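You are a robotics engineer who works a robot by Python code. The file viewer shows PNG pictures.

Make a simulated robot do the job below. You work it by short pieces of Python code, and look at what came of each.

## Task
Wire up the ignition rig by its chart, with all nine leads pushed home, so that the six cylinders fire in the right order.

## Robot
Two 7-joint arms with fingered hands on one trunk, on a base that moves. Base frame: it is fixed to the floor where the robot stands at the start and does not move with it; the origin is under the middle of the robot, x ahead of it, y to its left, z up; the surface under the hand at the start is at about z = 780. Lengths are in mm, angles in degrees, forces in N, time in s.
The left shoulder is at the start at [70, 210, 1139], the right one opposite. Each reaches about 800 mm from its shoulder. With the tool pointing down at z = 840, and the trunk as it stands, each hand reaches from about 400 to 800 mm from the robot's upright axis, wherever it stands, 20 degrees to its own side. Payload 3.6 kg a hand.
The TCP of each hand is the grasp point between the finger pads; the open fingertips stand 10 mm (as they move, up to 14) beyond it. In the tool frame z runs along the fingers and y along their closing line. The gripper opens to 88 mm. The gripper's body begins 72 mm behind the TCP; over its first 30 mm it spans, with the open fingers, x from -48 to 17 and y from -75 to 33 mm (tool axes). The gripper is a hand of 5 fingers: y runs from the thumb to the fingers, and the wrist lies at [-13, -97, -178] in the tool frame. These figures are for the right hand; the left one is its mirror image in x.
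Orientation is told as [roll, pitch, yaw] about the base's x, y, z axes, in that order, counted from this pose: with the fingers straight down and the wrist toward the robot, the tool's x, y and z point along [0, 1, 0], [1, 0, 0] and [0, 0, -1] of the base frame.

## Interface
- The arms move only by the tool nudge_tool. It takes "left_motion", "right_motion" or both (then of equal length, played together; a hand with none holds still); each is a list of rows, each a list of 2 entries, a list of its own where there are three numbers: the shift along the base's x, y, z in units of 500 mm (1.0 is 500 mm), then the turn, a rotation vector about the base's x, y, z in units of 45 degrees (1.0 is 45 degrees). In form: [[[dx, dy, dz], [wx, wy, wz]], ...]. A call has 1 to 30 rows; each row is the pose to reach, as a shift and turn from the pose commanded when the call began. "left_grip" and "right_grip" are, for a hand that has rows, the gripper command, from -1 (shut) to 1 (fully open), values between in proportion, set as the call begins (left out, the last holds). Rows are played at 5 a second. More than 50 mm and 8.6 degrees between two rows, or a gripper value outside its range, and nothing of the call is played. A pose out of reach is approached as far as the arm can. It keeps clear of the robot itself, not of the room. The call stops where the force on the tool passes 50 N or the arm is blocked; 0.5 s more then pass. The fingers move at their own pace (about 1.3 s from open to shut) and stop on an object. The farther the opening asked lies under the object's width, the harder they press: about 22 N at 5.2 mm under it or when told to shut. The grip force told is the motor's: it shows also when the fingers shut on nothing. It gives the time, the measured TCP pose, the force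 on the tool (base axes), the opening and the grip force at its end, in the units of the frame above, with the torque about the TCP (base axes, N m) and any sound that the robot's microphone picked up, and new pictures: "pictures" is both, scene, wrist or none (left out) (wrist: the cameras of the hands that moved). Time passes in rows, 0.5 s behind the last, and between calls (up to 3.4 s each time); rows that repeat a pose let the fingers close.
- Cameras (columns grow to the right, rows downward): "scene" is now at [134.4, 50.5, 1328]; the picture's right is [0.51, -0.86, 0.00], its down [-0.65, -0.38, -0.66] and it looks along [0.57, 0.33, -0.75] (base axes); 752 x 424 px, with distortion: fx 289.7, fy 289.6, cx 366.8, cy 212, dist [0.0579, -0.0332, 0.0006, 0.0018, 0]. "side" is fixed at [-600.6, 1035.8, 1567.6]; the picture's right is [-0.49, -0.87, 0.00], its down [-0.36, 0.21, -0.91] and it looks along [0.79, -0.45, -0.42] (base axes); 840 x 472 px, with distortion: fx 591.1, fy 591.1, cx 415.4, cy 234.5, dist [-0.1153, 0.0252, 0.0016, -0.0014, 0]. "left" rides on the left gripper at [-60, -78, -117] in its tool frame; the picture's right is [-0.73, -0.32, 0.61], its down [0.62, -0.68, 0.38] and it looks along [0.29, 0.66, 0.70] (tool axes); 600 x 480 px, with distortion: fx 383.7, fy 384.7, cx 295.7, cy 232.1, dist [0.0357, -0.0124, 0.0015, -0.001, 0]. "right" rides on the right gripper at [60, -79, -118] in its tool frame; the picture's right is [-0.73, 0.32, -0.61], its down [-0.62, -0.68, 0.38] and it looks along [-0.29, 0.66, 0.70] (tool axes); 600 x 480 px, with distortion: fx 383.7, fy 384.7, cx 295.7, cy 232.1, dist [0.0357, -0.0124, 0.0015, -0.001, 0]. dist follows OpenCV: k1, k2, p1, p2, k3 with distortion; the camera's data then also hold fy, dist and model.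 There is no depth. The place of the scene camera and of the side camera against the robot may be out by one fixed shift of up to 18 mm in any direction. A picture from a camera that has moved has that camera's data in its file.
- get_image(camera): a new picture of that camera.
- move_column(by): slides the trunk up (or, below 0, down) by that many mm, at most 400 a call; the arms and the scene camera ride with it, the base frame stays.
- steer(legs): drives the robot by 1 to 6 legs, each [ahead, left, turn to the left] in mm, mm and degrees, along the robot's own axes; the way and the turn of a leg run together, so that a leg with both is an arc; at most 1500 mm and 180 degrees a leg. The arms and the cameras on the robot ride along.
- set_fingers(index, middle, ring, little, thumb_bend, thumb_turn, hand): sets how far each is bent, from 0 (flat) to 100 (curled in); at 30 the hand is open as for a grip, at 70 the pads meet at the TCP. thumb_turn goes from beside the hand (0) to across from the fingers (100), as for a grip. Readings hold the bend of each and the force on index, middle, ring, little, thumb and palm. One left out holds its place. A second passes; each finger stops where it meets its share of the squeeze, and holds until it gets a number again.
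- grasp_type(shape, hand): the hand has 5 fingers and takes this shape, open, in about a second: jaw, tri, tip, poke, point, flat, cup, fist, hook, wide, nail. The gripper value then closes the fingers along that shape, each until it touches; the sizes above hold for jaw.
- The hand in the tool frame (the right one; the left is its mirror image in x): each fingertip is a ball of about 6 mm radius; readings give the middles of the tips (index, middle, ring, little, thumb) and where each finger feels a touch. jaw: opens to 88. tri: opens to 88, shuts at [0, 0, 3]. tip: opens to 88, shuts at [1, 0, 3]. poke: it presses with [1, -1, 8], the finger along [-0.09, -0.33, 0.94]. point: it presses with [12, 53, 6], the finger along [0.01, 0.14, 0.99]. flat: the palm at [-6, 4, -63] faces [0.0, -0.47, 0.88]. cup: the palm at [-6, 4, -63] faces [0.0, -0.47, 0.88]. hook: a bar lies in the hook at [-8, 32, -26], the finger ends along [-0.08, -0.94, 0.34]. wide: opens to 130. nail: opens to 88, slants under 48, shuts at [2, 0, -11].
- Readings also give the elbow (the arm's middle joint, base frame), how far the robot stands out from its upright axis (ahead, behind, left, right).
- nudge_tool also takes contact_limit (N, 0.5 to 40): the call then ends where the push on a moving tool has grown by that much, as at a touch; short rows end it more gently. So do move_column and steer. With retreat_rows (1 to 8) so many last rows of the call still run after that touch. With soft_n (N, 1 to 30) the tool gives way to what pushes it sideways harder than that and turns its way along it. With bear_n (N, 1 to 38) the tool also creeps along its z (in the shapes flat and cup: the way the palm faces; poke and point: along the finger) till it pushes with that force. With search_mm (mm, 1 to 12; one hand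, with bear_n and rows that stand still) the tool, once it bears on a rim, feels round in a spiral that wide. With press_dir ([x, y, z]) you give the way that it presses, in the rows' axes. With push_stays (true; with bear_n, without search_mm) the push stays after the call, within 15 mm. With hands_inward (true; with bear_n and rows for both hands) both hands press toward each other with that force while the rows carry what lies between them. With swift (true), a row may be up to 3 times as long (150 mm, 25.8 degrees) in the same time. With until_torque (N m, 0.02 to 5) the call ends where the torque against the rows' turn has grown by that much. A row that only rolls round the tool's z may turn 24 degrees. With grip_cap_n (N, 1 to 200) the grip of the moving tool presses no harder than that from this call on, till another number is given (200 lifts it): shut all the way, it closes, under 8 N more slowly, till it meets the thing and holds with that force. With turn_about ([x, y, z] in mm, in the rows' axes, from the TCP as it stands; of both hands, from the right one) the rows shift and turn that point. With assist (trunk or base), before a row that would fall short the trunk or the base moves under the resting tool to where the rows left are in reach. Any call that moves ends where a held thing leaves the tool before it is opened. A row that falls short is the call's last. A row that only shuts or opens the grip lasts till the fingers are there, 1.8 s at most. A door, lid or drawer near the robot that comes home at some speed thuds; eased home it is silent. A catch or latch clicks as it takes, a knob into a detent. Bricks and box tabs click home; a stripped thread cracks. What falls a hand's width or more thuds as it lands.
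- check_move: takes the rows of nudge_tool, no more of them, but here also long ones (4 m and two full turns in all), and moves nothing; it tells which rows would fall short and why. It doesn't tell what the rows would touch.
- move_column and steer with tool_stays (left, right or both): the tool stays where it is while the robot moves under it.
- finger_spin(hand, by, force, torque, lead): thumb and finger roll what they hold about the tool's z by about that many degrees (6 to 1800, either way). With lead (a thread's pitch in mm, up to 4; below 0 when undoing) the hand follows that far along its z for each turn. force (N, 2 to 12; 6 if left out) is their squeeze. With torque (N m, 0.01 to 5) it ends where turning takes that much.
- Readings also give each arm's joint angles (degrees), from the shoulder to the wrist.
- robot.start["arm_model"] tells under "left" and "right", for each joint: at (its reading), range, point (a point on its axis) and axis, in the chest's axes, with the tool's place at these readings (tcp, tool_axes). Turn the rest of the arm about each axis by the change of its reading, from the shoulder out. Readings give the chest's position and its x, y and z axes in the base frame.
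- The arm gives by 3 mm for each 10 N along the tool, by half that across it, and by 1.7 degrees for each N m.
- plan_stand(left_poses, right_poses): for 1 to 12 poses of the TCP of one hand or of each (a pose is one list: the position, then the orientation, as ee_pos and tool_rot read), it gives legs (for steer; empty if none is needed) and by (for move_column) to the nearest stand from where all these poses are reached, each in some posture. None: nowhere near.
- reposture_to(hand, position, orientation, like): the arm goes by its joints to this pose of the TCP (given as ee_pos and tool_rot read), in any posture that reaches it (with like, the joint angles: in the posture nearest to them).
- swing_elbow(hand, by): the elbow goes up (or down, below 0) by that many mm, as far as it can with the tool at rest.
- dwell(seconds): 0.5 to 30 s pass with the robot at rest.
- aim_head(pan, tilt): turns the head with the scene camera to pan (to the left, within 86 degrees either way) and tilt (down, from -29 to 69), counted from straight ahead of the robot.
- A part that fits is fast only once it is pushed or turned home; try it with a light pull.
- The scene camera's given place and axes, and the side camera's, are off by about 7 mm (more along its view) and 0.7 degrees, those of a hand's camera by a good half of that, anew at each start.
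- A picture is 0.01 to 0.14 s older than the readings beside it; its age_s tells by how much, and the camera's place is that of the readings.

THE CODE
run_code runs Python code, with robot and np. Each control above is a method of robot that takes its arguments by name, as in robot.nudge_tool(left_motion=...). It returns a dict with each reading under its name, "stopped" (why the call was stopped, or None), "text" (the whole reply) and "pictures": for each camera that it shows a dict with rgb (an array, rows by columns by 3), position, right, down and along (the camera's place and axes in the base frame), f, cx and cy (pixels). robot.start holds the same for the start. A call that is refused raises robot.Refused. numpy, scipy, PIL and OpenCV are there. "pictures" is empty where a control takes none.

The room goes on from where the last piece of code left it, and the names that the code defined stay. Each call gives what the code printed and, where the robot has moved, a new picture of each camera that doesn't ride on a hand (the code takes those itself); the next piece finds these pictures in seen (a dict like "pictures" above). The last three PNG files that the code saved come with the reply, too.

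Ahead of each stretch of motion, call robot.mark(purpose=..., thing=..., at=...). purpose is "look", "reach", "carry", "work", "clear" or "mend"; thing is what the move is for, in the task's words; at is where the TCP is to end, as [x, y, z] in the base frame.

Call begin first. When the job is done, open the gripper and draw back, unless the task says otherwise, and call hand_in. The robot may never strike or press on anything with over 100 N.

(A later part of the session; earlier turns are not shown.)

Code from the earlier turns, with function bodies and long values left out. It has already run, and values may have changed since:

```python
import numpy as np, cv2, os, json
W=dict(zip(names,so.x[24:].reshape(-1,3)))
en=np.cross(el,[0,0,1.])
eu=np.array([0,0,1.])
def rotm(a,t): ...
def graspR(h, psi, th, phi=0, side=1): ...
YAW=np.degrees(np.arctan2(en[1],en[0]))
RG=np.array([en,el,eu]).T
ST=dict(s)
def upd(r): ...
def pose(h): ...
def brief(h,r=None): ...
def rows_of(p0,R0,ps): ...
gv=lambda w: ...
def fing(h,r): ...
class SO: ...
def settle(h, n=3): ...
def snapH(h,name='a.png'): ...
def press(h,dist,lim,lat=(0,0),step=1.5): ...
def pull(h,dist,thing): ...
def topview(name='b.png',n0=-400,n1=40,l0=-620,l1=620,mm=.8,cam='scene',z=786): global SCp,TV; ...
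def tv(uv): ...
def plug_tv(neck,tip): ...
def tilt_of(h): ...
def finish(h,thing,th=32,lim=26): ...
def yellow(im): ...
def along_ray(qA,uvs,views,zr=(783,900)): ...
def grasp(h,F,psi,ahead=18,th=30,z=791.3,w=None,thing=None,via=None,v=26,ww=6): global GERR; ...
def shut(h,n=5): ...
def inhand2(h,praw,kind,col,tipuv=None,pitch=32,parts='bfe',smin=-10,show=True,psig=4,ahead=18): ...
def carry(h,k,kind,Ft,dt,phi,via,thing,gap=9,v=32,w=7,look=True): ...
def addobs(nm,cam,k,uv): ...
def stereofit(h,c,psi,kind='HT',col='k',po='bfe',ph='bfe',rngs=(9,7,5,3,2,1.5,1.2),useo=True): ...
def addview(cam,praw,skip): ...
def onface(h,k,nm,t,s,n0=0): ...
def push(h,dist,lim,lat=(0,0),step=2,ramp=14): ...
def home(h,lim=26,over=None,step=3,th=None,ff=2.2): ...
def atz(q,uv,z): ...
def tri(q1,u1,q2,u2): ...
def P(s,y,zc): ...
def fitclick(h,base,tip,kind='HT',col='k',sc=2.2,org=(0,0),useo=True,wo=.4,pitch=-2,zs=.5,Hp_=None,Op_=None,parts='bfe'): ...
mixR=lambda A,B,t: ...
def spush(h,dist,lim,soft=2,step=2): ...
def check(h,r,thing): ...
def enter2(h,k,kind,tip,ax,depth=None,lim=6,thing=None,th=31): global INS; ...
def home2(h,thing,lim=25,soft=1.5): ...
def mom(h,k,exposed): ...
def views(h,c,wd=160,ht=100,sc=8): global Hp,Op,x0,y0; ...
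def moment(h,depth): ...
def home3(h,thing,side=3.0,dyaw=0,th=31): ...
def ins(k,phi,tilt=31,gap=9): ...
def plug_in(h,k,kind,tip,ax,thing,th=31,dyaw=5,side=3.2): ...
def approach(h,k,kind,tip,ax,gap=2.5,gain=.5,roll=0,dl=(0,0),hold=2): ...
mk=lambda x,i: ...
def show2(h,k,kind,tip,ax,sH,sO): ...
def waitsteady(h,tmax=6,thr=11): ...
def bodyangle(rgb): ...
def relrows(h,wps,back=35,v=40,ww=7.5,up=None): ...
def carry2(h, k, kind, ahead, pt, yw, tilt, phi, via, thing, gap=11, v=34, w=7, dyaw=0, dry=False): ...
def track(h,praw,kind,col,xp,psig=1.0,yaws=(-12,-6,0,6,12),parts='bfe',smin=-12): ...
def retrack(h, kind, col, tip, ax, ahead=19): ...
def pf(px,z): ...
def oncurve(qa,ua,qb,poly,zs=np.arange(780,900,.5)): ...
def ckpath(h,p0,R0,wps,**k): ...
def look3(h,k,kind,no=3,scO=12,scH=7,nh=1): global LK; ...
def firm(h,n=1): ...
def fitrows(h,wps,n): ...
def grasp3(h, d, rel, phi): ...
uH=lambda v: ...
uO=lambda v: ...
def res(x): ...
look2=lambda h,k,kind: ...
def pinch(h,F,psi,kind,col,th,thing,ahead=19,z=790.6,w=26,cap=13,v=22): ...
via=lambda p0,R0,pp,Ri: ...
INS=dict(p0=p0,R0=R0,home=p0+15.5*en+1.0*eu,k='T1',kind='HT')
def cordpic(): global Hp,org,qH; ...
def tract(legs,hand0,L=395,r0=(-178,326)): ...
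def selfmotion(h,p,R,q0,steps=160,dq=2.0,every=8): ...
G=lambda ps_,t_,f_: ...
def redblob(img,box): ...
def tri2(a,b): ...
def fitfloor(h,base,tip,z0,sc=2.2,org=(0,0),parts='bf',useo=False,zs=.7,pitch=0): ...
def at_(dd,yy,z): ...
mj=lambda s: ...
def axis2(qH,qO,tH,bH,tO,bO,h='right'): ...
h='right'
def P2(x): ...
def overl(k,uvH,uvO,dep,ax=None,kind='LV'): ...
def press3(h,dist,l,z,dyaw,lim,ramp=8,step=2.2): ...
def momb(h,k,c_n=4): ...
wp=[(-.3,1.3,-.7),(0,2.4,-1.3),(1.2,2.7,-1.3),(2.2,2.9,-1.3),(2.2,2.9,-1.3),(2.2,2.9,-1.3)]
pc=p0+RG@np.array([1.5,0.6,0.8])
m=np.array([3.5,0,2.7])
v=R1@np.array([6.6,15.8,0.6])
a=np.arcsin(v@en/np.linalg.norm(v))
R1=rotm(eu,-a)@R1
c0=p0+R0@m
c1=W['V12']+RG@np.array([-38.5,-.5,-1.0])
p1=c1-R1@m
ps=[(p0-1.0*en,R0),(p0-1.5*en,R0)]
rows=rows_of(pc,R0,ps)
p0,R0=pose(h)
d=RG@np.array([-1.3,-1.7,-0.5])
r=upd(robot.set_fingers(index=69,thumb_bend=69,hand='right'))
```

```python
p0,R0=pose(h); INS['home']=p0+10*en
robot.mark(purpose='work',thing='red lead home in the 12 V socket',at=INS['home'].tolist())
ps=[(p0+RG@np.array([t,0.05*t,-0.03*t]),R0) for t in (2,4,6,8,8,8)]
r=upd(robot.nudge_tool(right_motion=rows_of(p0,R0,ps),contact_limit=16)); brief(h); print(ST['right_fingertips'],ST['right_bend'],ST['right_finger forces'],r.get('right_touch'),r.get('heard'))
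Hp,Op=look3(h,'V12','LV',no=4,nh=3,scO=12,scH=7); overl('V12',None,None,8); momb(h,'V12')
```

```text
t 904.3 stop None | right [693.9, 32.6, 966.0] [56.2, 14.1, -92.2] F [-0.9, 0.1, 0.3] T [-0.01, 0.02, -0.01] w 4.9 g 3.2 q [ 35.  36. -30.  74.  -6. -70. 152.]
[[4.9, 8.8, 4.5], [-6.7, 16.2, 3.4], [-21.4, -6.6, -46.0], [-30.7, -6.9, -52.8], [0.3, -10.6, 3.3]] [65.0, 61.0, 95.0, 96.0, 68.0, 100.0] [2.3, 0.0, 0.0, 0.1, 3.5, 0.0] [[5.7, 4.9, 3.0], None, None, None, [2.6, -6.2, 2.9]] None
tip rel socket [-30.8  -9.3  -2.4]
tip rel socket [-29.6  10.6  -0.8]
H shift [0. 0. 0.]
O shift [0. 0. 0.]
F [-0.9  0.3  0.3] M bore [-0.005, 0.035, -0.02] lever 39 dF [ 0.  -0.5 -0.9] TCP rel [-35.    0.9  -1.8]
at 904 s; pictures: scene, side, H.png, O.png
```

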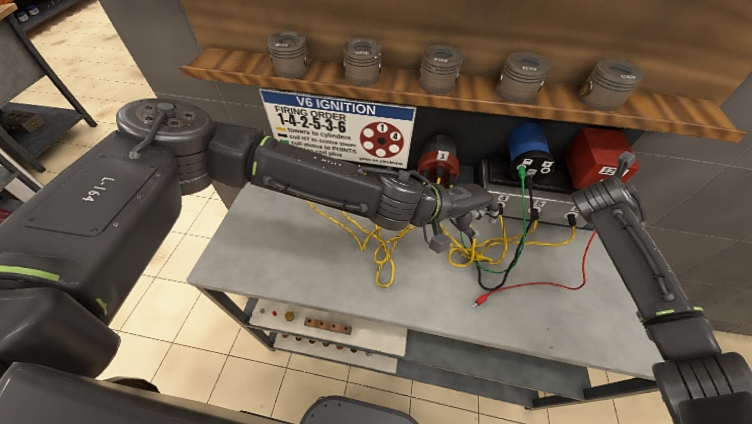

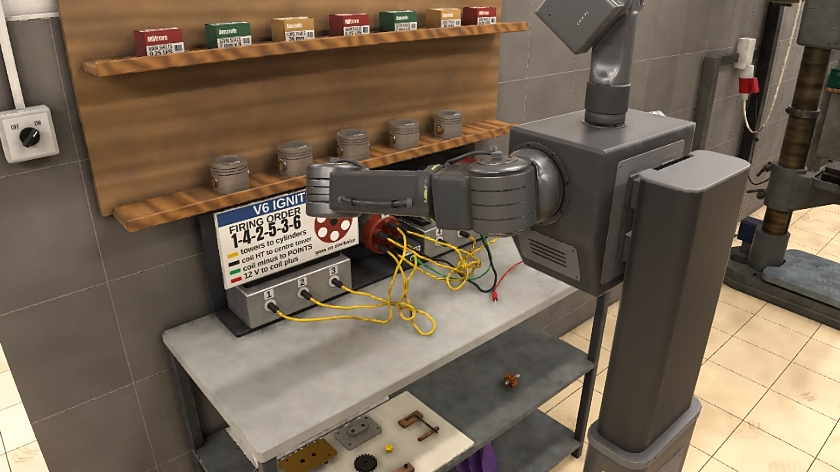

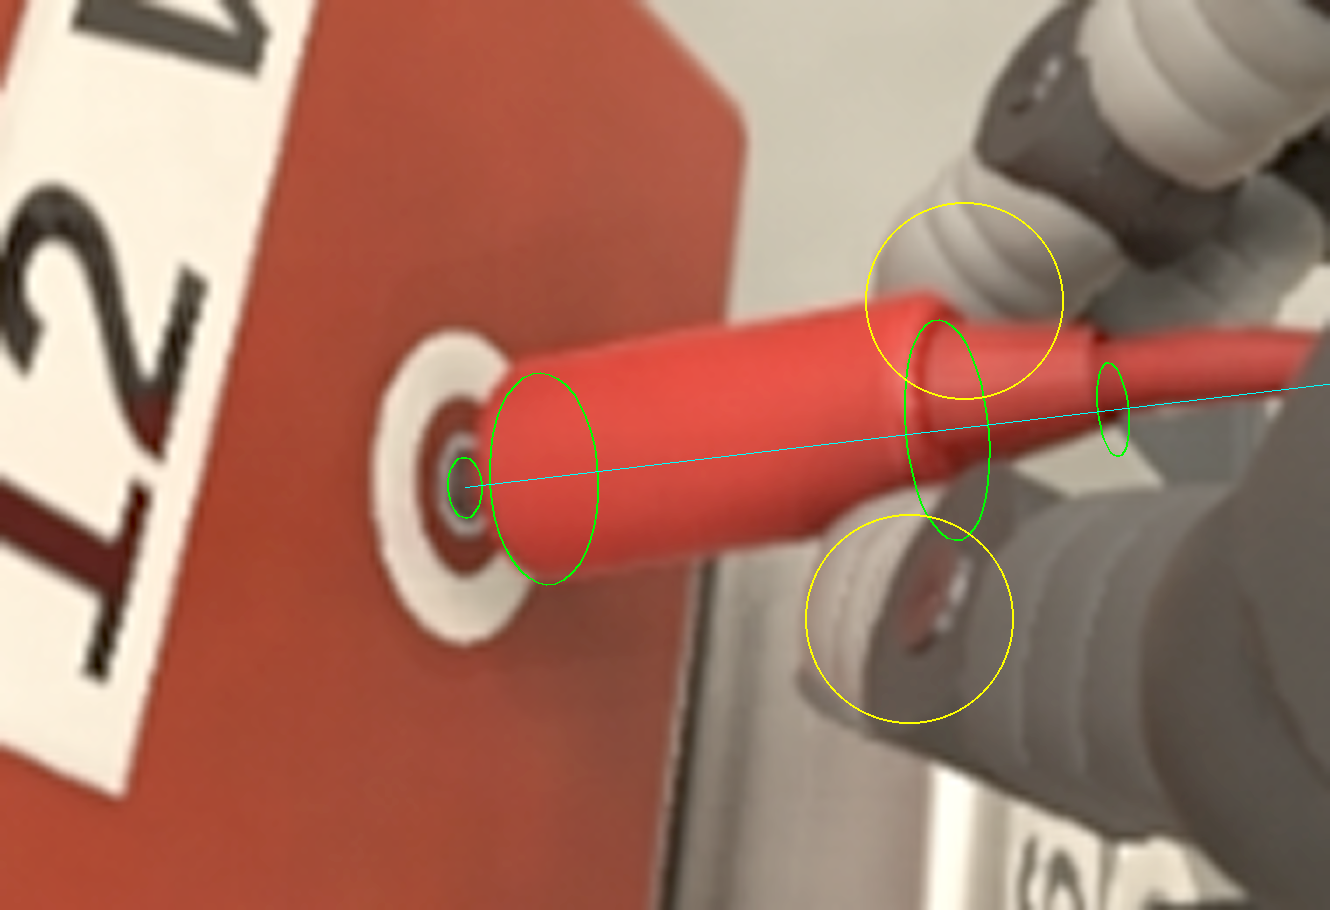

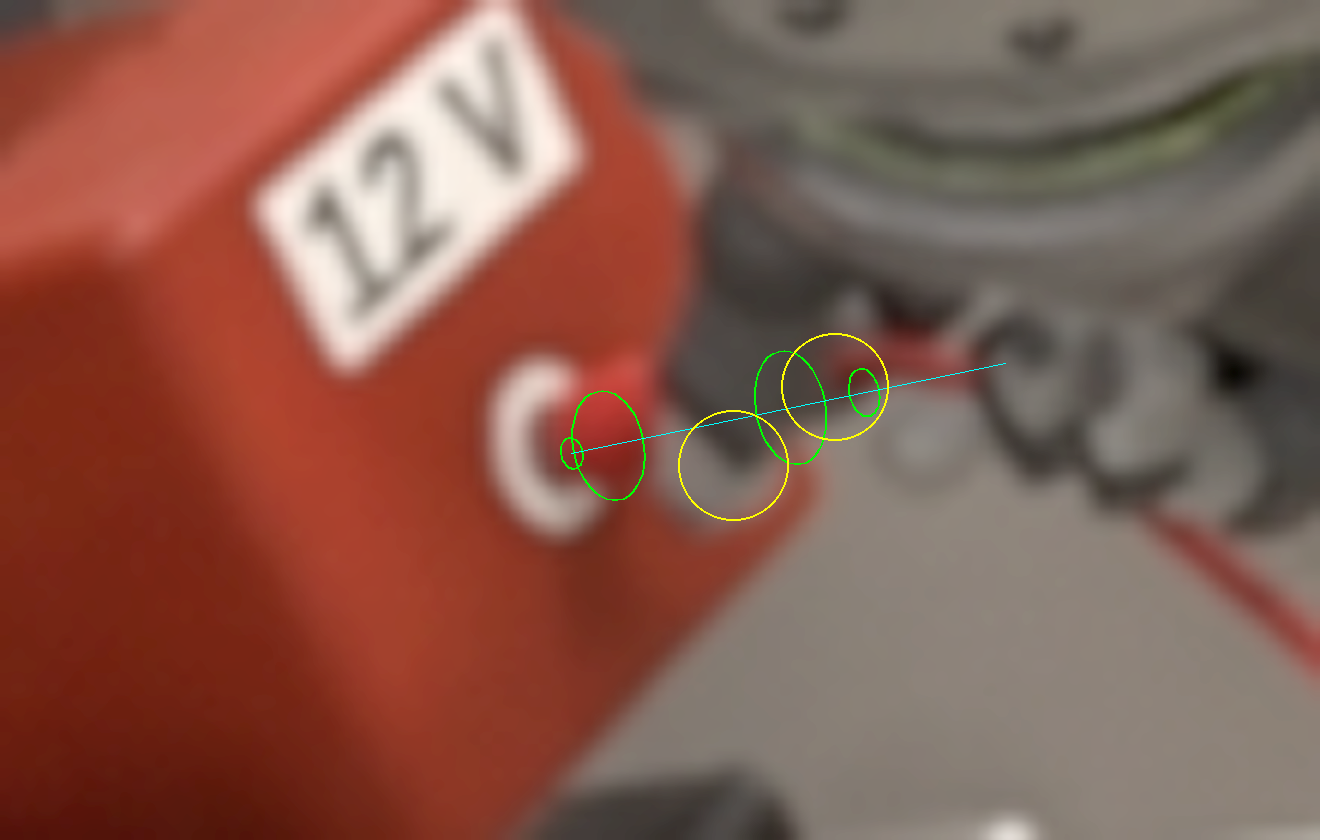

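```python
p0,R0=pose(h); d=RG@np.array([-8.0,-0.6,1.2])
robot.mark(purpose='mend',thing='red plug at the 12 V socket: fork it behind the shoulder',at=(p0+d).tolist())
r=upd(robot.nudge_tool(right_motion=rows_of(p0,R0,[(p0+d*f,R0) for f in (.35,.75,1,1)])));  brief(h); print(ST['right_fingertips'],ST['right_finger forces'],r.get('right_touch'))
def offs(h,r):
    t=r.get(h+'_touch'); 
    if not t or t[0] is None or t[4] is None: print('no two touches'); return None
    p0,R0=pose(h); a=np.array(ST[h+'_fingertips'][0]); b=np.array(ST[h+'_fingertips'][4]); res=((np.array(t[0])-a)+(np.array(t[4])-b))/2
    print('touch residual (rig)',RG.T@R0@res,'tips apart %.1f'%np.linalg.norm(a-b),'mid',RG.T@(p0+R0@(a+b)/2-W[INS['k']])); return RG.T@R0@res
offs(h,r)
Hp,Op=look3(h,'V12','LV',no=4,nh=3,scO=12,scH=7); overl('V12',None,None,8); momb(h,'V12')
```

```text
t 906.0 stop stopped in row 4 (right hand): the held thing left the tool; the commanded pose is now the measured one | right [686.5, 28.1, 965.4] [56.2, 14.1, -92.2] F [-0.4, -0.5, 0.0] T [0.0, 0.0, 0.02] w 0.1 g 1.3 q [ 34.  38. -31.  77.  -4. -71. 153.]
[[2.9, 3.3, 2.9], [-6.7, 16.2, 3.4], [-21.4, -6.6, -46.0], [-30.7, -6.9, -52.8], [0.5, -8.8, 3.1]] [2.0, 0.0, 0.0, 0.0, 0.7, 0.0] [[4.6, 0.3, 1.1], None, None, None, [4.2, -5.5, 3.0]]
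touch residual (rig) [ 0.5 -1.   2.7] tips apart 12.3 mid [-39.2  -0.2  -2. ]
tip rel socket [-40.1  -6.2  -2.4]
tip rel socket [-38.3   5.9  -1.5]
H shift [0. 0. 0.]
O shift [0. 0. 0.]
F [-0.5 -0.4  0. ] M bore [-0.001, 0.001, 0.038] lever 47 dF [ 0.   0.8 -0. ] TCP rel [-43.2  -2.   -2.4]
at 906 s; pictures: scene, side, H.png, O.png
```

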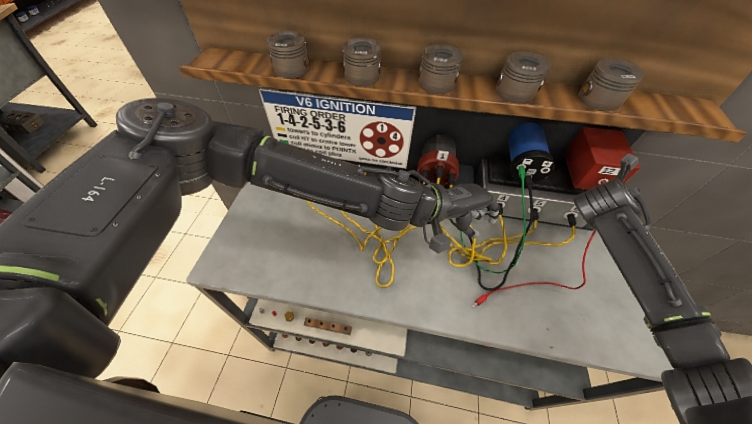

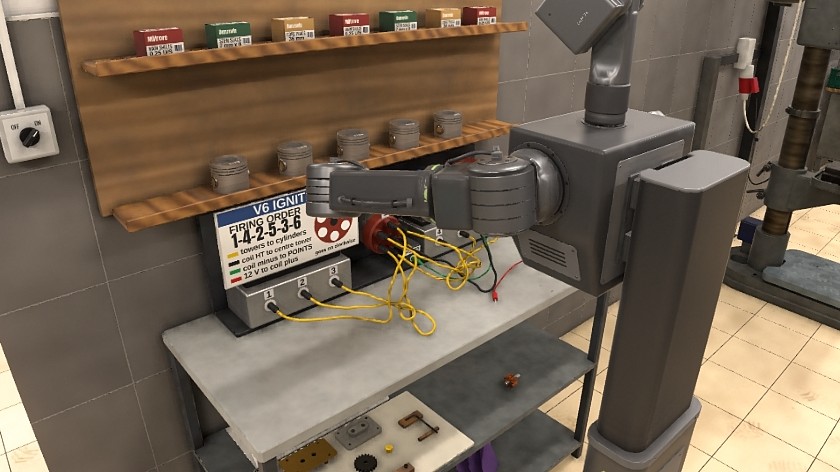

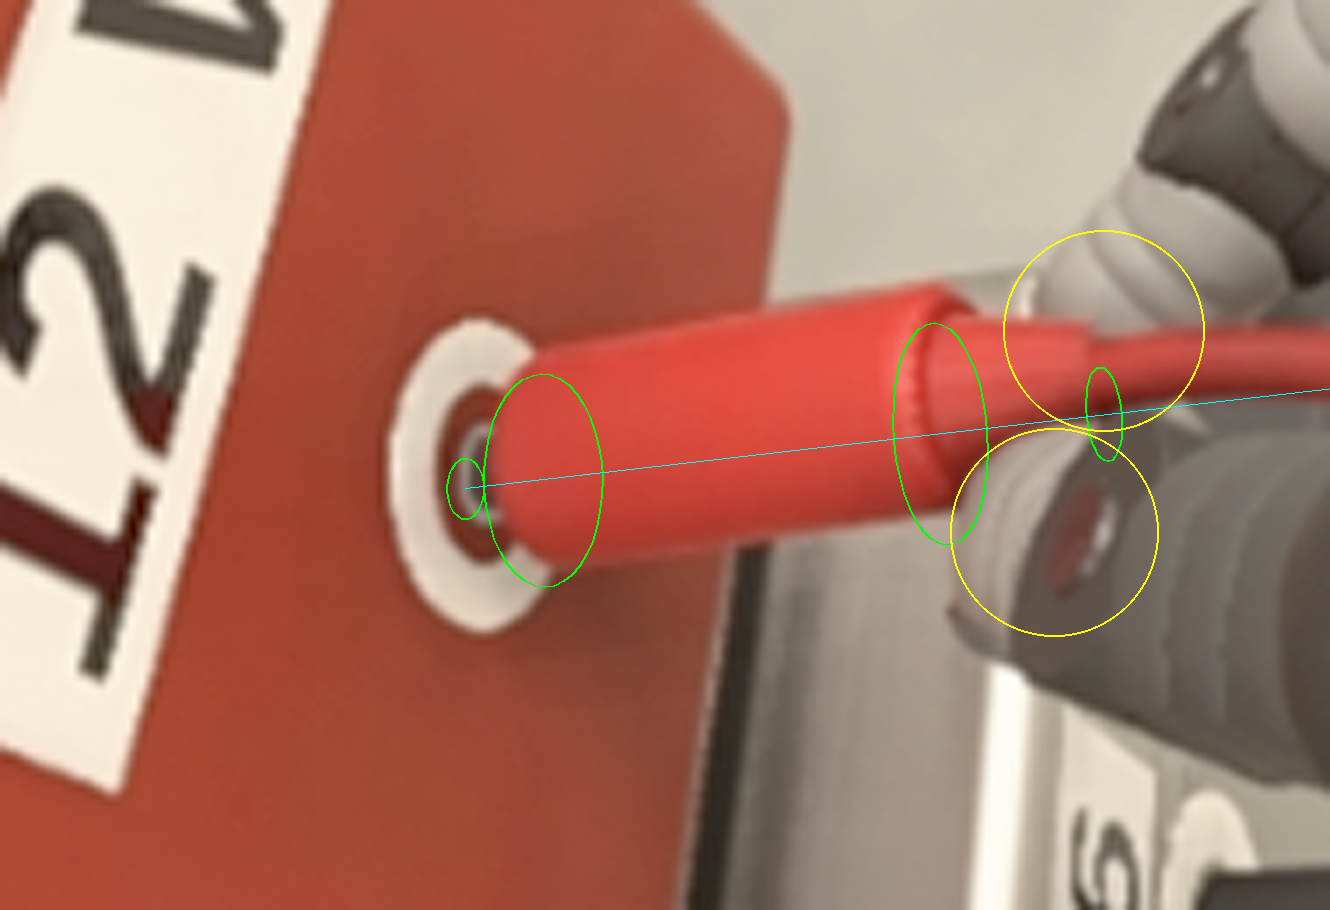

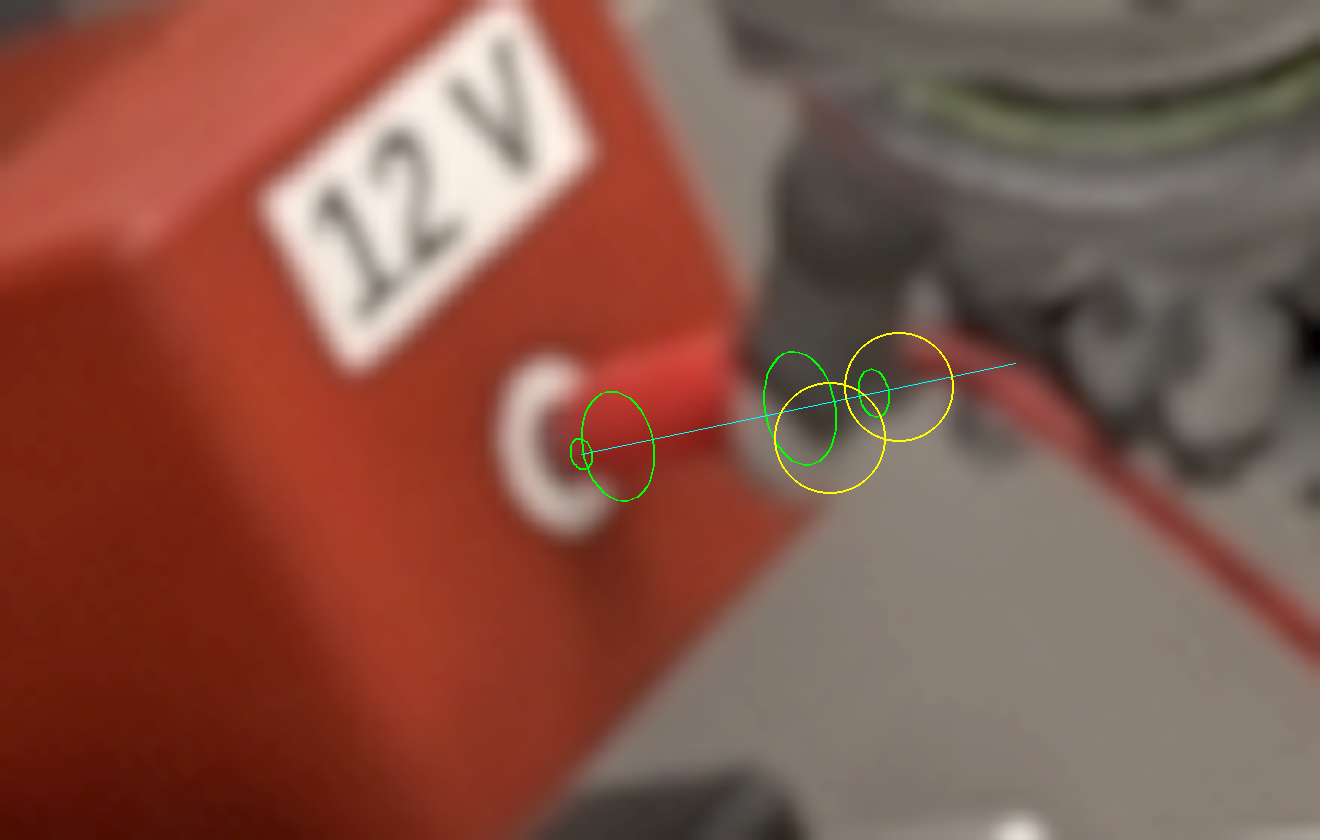

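```python
p0,R0=pose(h); d=RG@np.array([16.3,0.3,0.6])
robot.mark(purpose='mend',thing='red plug at the 12 V socket: grip its body from behind',at=(p0+d).tolist())
r=upd(robot.nudge_tool(right_motion=rows_of(p0,R0,[(p0+d*f,R0) for f in (0,0.05,.3,.65,.92,1)]),right_grip=gv(18)));  brief(h)
r=upd(robot.set_fingers(index=67,thumb_bend=67,hand='right')); brief(h); print(ST['right_fingertips'],ST['right_bend'],ST['right_finger forces'],r.get('right_touch'))
offs(h,r)
Hp,Op=look3(h,'V12','LV',no=4,nh=3,scO=12,scH=7); overl('V12',None,None,8); momb(h,'V12')
```

```text
t 908.0 stop None | right [702.0, 34.2, 967.6] [56.2, 14.1, -92.2] F [-0.4, -0.6, -0.3] T [0.02, 0.01, 0.01] w 18.9 g 0.0 q [ 37.  36. -32.  72.  -5. -69. 152.]
t 909.3 stop None | right [702.0, 33.7, 967.9] [56.2, 14.1, -92.2] F [0.3, 0.9, 0.0] T [0.03, 0.0, 0.0] w 6.3 g 3.6 q [ 37.  36. -32.  72.  -5. -69. 152.]
[[5.3, 10.5, 4.4], [-6.9, 14.2, 3.6], [-21.4, -6.6, -46.0], [-30.7, -6.9, -52.8], [0.7, -9.4, 3.3]] [66.0, 62.0, 95.0, 96.0, 67.0, 100.0] [2.6, 0.1, 0.0, 0.0, 4.0, 0.0] [[4.4, 5.5, 3.6], None, None, None, [0.9, -6.1, 3.6]]
touch residual (rig) [-0.2  0.9  0.1] tips apart 20.5 mid [-22.3  -1.4   0.3]
tip rel socket [-23.  -11.5  -0.6]
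tip rel socket [-21.6   8.8   1.2]
H shift [0. 0. 0.]
O shift [0. 0. 0.]
F [0.5 0.8 0. ] M bore [0.029, -0.006, -0.026] lever 31 dF [ 0.  -0.8  0.2] TCP rel [-26.9   0.4   0.1]
at 909 s; pictures: scene, side, H.png, O.png
```

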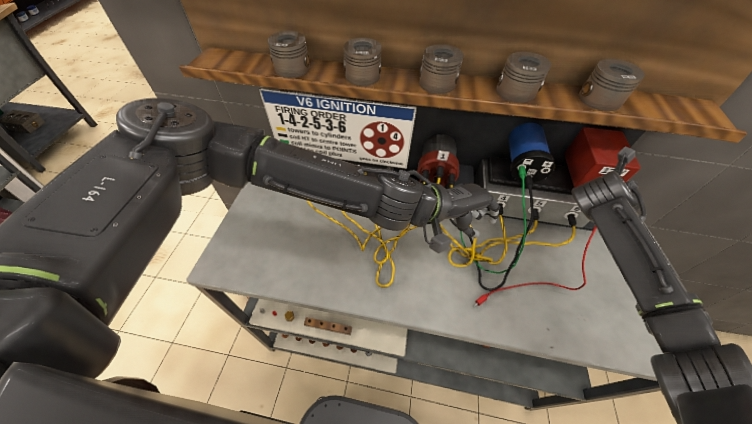

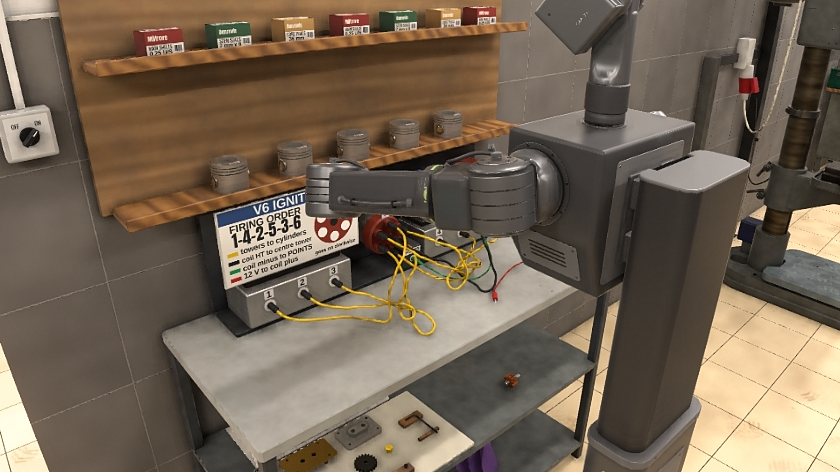

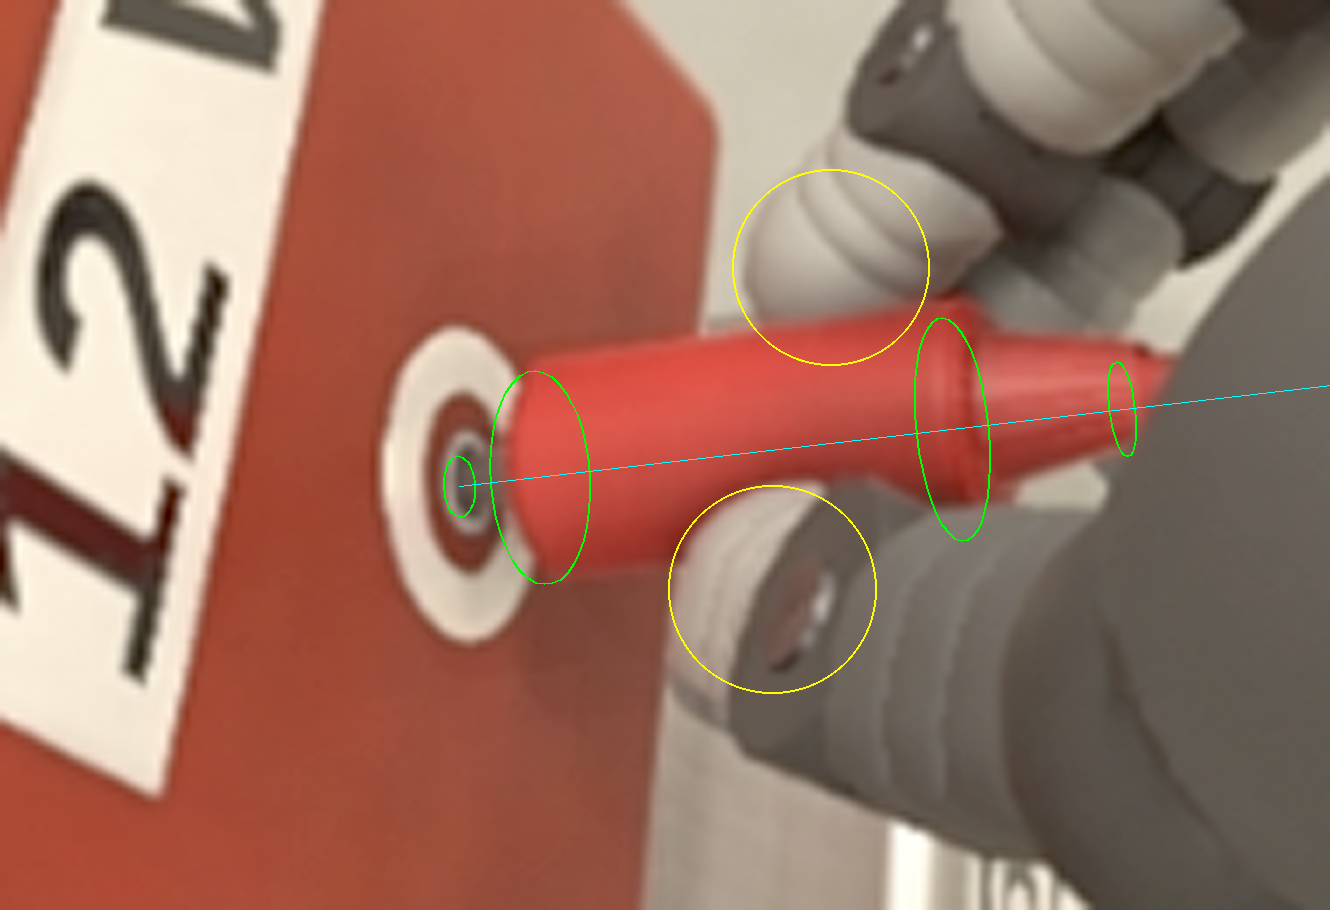

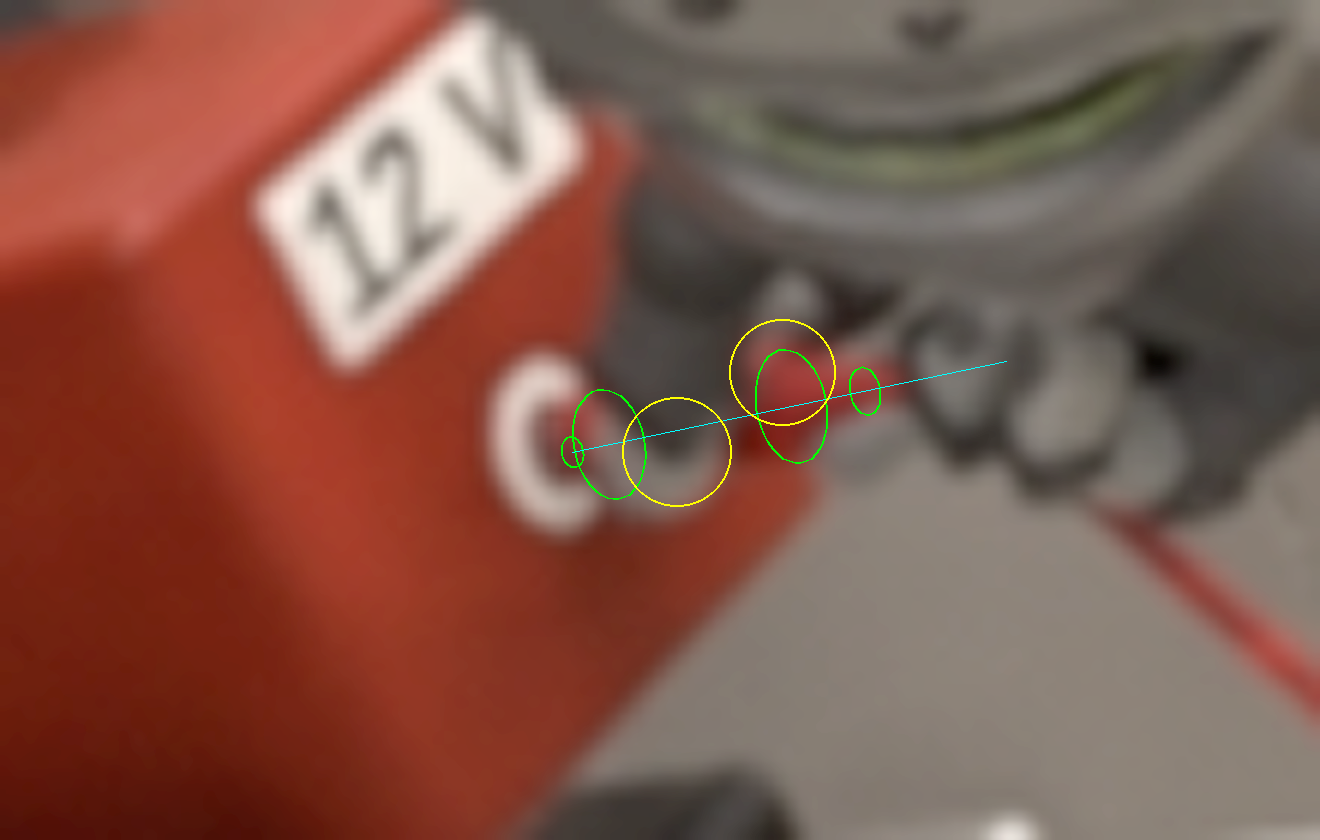

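```python
r=upd(robot.set_fingers(index=88,thumb_bend=88,hand='right')); brief(h); print(ST['right_fingertips'],ST['right_bend'],ST['right_finger forces'],r.get('right_touch'))
e=offs(h,r); momb(h,'V12')
if ST['right_finger forces'][0]>13 and e is not None and abs(e[2])<1.6:
    p0,R0=pose(h); INS['home']=p0+6.5*en
    robot.mark(purpose='work',thing='red lead home in the 12 V socket',at=INS['home'].tolist())
    ps=[(p0+RG@np.array([t,.6+0.11*t,-0.02*t]),R0) for t in (1.5,4,6.5,9,11.5,14)]
    r=upd(robot.nudge_tool(right_motion=rows_of(p0,R0,ps),contact_limit=28)); brief(h); print(ST['right_fingertips'],ST['right_bend'],ST['right_finger forces'],r.get('right_touch'),'HEARD',r.get('heard')); offs(h,r); momb(h,'V12')
Hp,Op=look3(h,'V12','LV',no=4,nh=3,scO=12,scH=7); overl('V12',None,None,8)
```

```text
t 910.2 stop None | right [702.5, 33.8, 969.0] [56.3, 14.1, -92.1] F [0.5, 2.6, 1.9] T [-0.02, -0.03, 0.02] w 4.9 g 8.9 q [ 37.  36. -32.  72.  -5. -69. 152.]
[[5.6, 9.7, 3.4], [-6.9, 14.2, 3.6], [-21.4, -6.6, -46.0], [-30.7, -6.9, -52.8], [0.2, -8.8, 1.8]] [66.0, 62.0, 95.0, 96.0, 68.0, 100.0] [7.5, 0.0, 0.0, 0.0, 9.8, 0.0] [[4.5, 7.0, 2.6], None, None, None, [1.4, -5.4, 2.6]]
touch residual (rig) [-0.1 -0.3 -0. ] tips apart 19.3 mid [-22.8  -1.2   2. ]
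F [1.  2.4 1.9] M bore [-0.028, 0.033, -0.055] lever 30 dF [ 0.  -1.8 -1.1] TCP rel [-26.3   0.4   1.2]
tip rel socket [-23.  -10.8   1.5]
tip rel socket [-22.7   8.5   2.5]
H shift [0. 0. 0.]
O shift [0. 0. 0.]
at 910 s; pictures: scene, side, H.png, O.png
```

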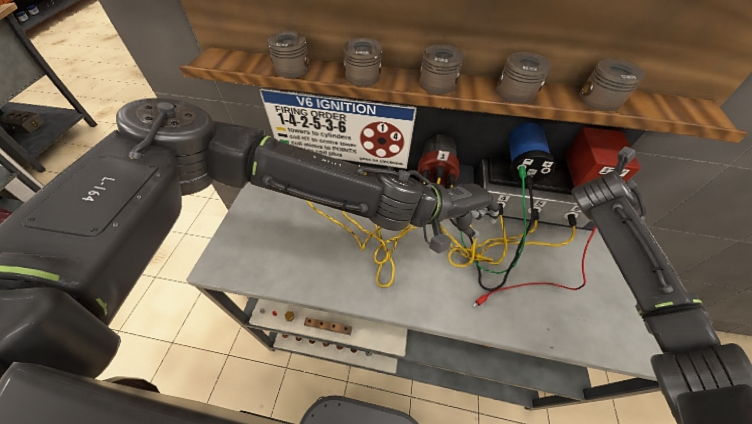

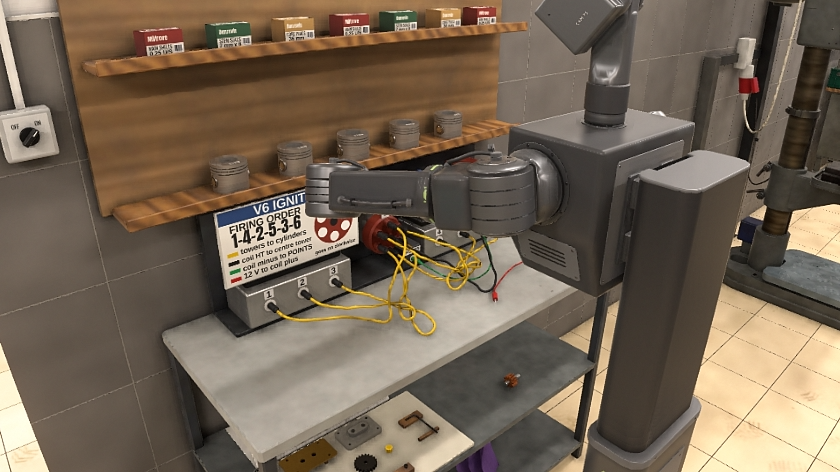

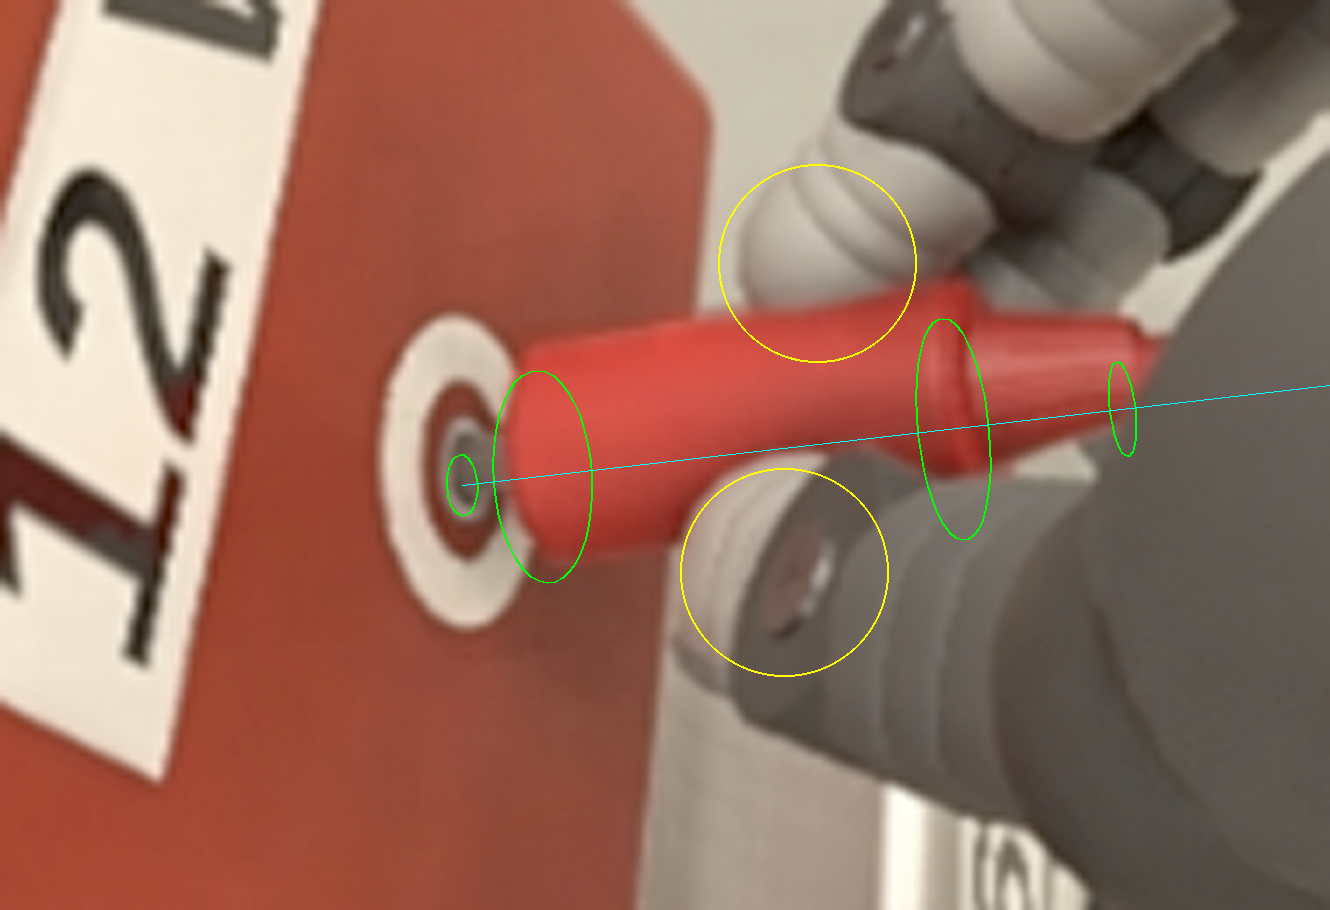

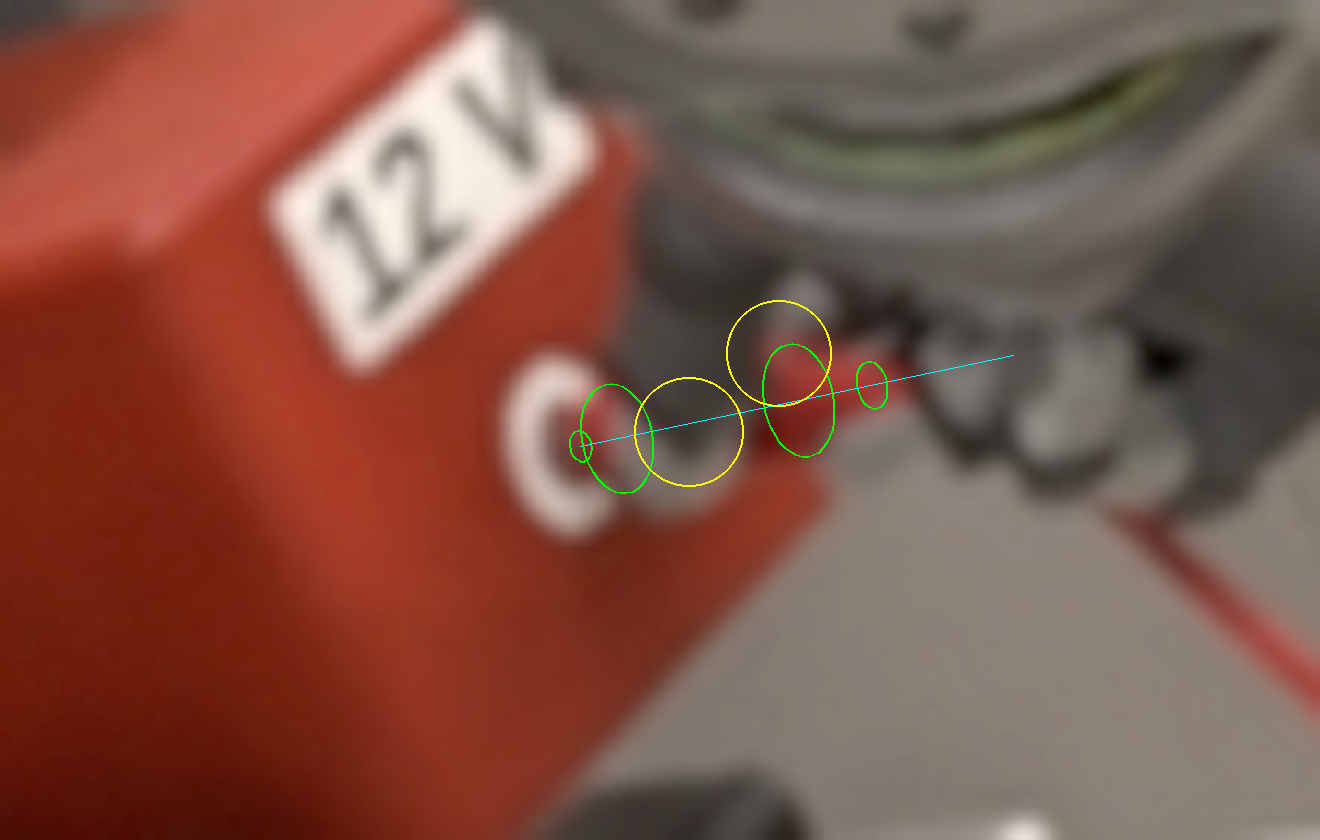

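```python
p0,R0=pose(h); R1=graspR(h,YAW-2,60,12); m=np.array([.3,0,2.8]); c1=W['V12']+RG@np.array([-22.5,-.3,0.0]); p1=c1-R1@m; pu=p1+RG@np.array([-8,0,32.])
robot.mark(purpose='mend',thing='red plug at the 12 V socket: back to the fingertip pinch',at=p1.tolist())
ps=[(p0,R0)]+[(p0+(pu-p0)*f,mixR(R0,R1,g)) for f,g in ((.08,0),(.4,.25),(.8,.65),(1,1))]
r=upd(robot.nudge_tool(right_motion=rows_of(p0,R0,ps),right_grip=gv(26))); brief(h)
r=upd(robot.grasp_type(shape='tip',hand='right')); print(ST['right_fingertips'])
p0,R0=pose(h)
ps=[(p0+(p1-p0)*f,mixR(R0,R1,f)) for f in (.08,.25,.5,.76,.94,1,1)]
r=upd(robot.nudge_tool(right_motion=rows_of(p0,R0,ps),right_grip=gv(17))); brief(h); fing(h,r)
Hp,Op=look3(h,'V12','LV',no=4,nh=3,scO=12,scH=7); overl('V12',None,None,8)
```

```text
t 912.2 stop None | right [694.9, 30.4, 1000.3] [60.0, 12.1, -80.7] F [-0.3, -0.5, -0.1] T [-0.01, 0.0, 0.0] w 26.4 g 0.0 q [ 32.  43. -30.  82.  -0. -62. 146.]
[[0.8, 48.6, 2.7], [-8.1, -4.1, -35.5], [-21.4, -6.6, -46.0], [-30.7, -6.9, -52.8], [-0.4, -48.3, 0.8]]
t 915.1 stop None | right [705.1, 32.7, 969.2] [59.9, 12.1, -80.7] F [-0.2, 0.3, -0.2] T [-0.01, 0.02, -0.01] w 13.9 g 0.2 q [ 34.  40. -32.  74.  -3. -57. 149.]
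tips [0.3, 14.1, 4.3] [-0.6, -15.7, 2.5] ff [0.1, 0.1, 0.1, 0.0, 0.0, 0.1] touch None []
tip rel socket [-20.7 -14.7  -3.4]
tip rel socket [-21.5  14.4   3. ]
H shift [0. 0. 0.]
O shift [0. 0. 0.]
at 915 s; pictures: scene, side, H.png, O.png
```

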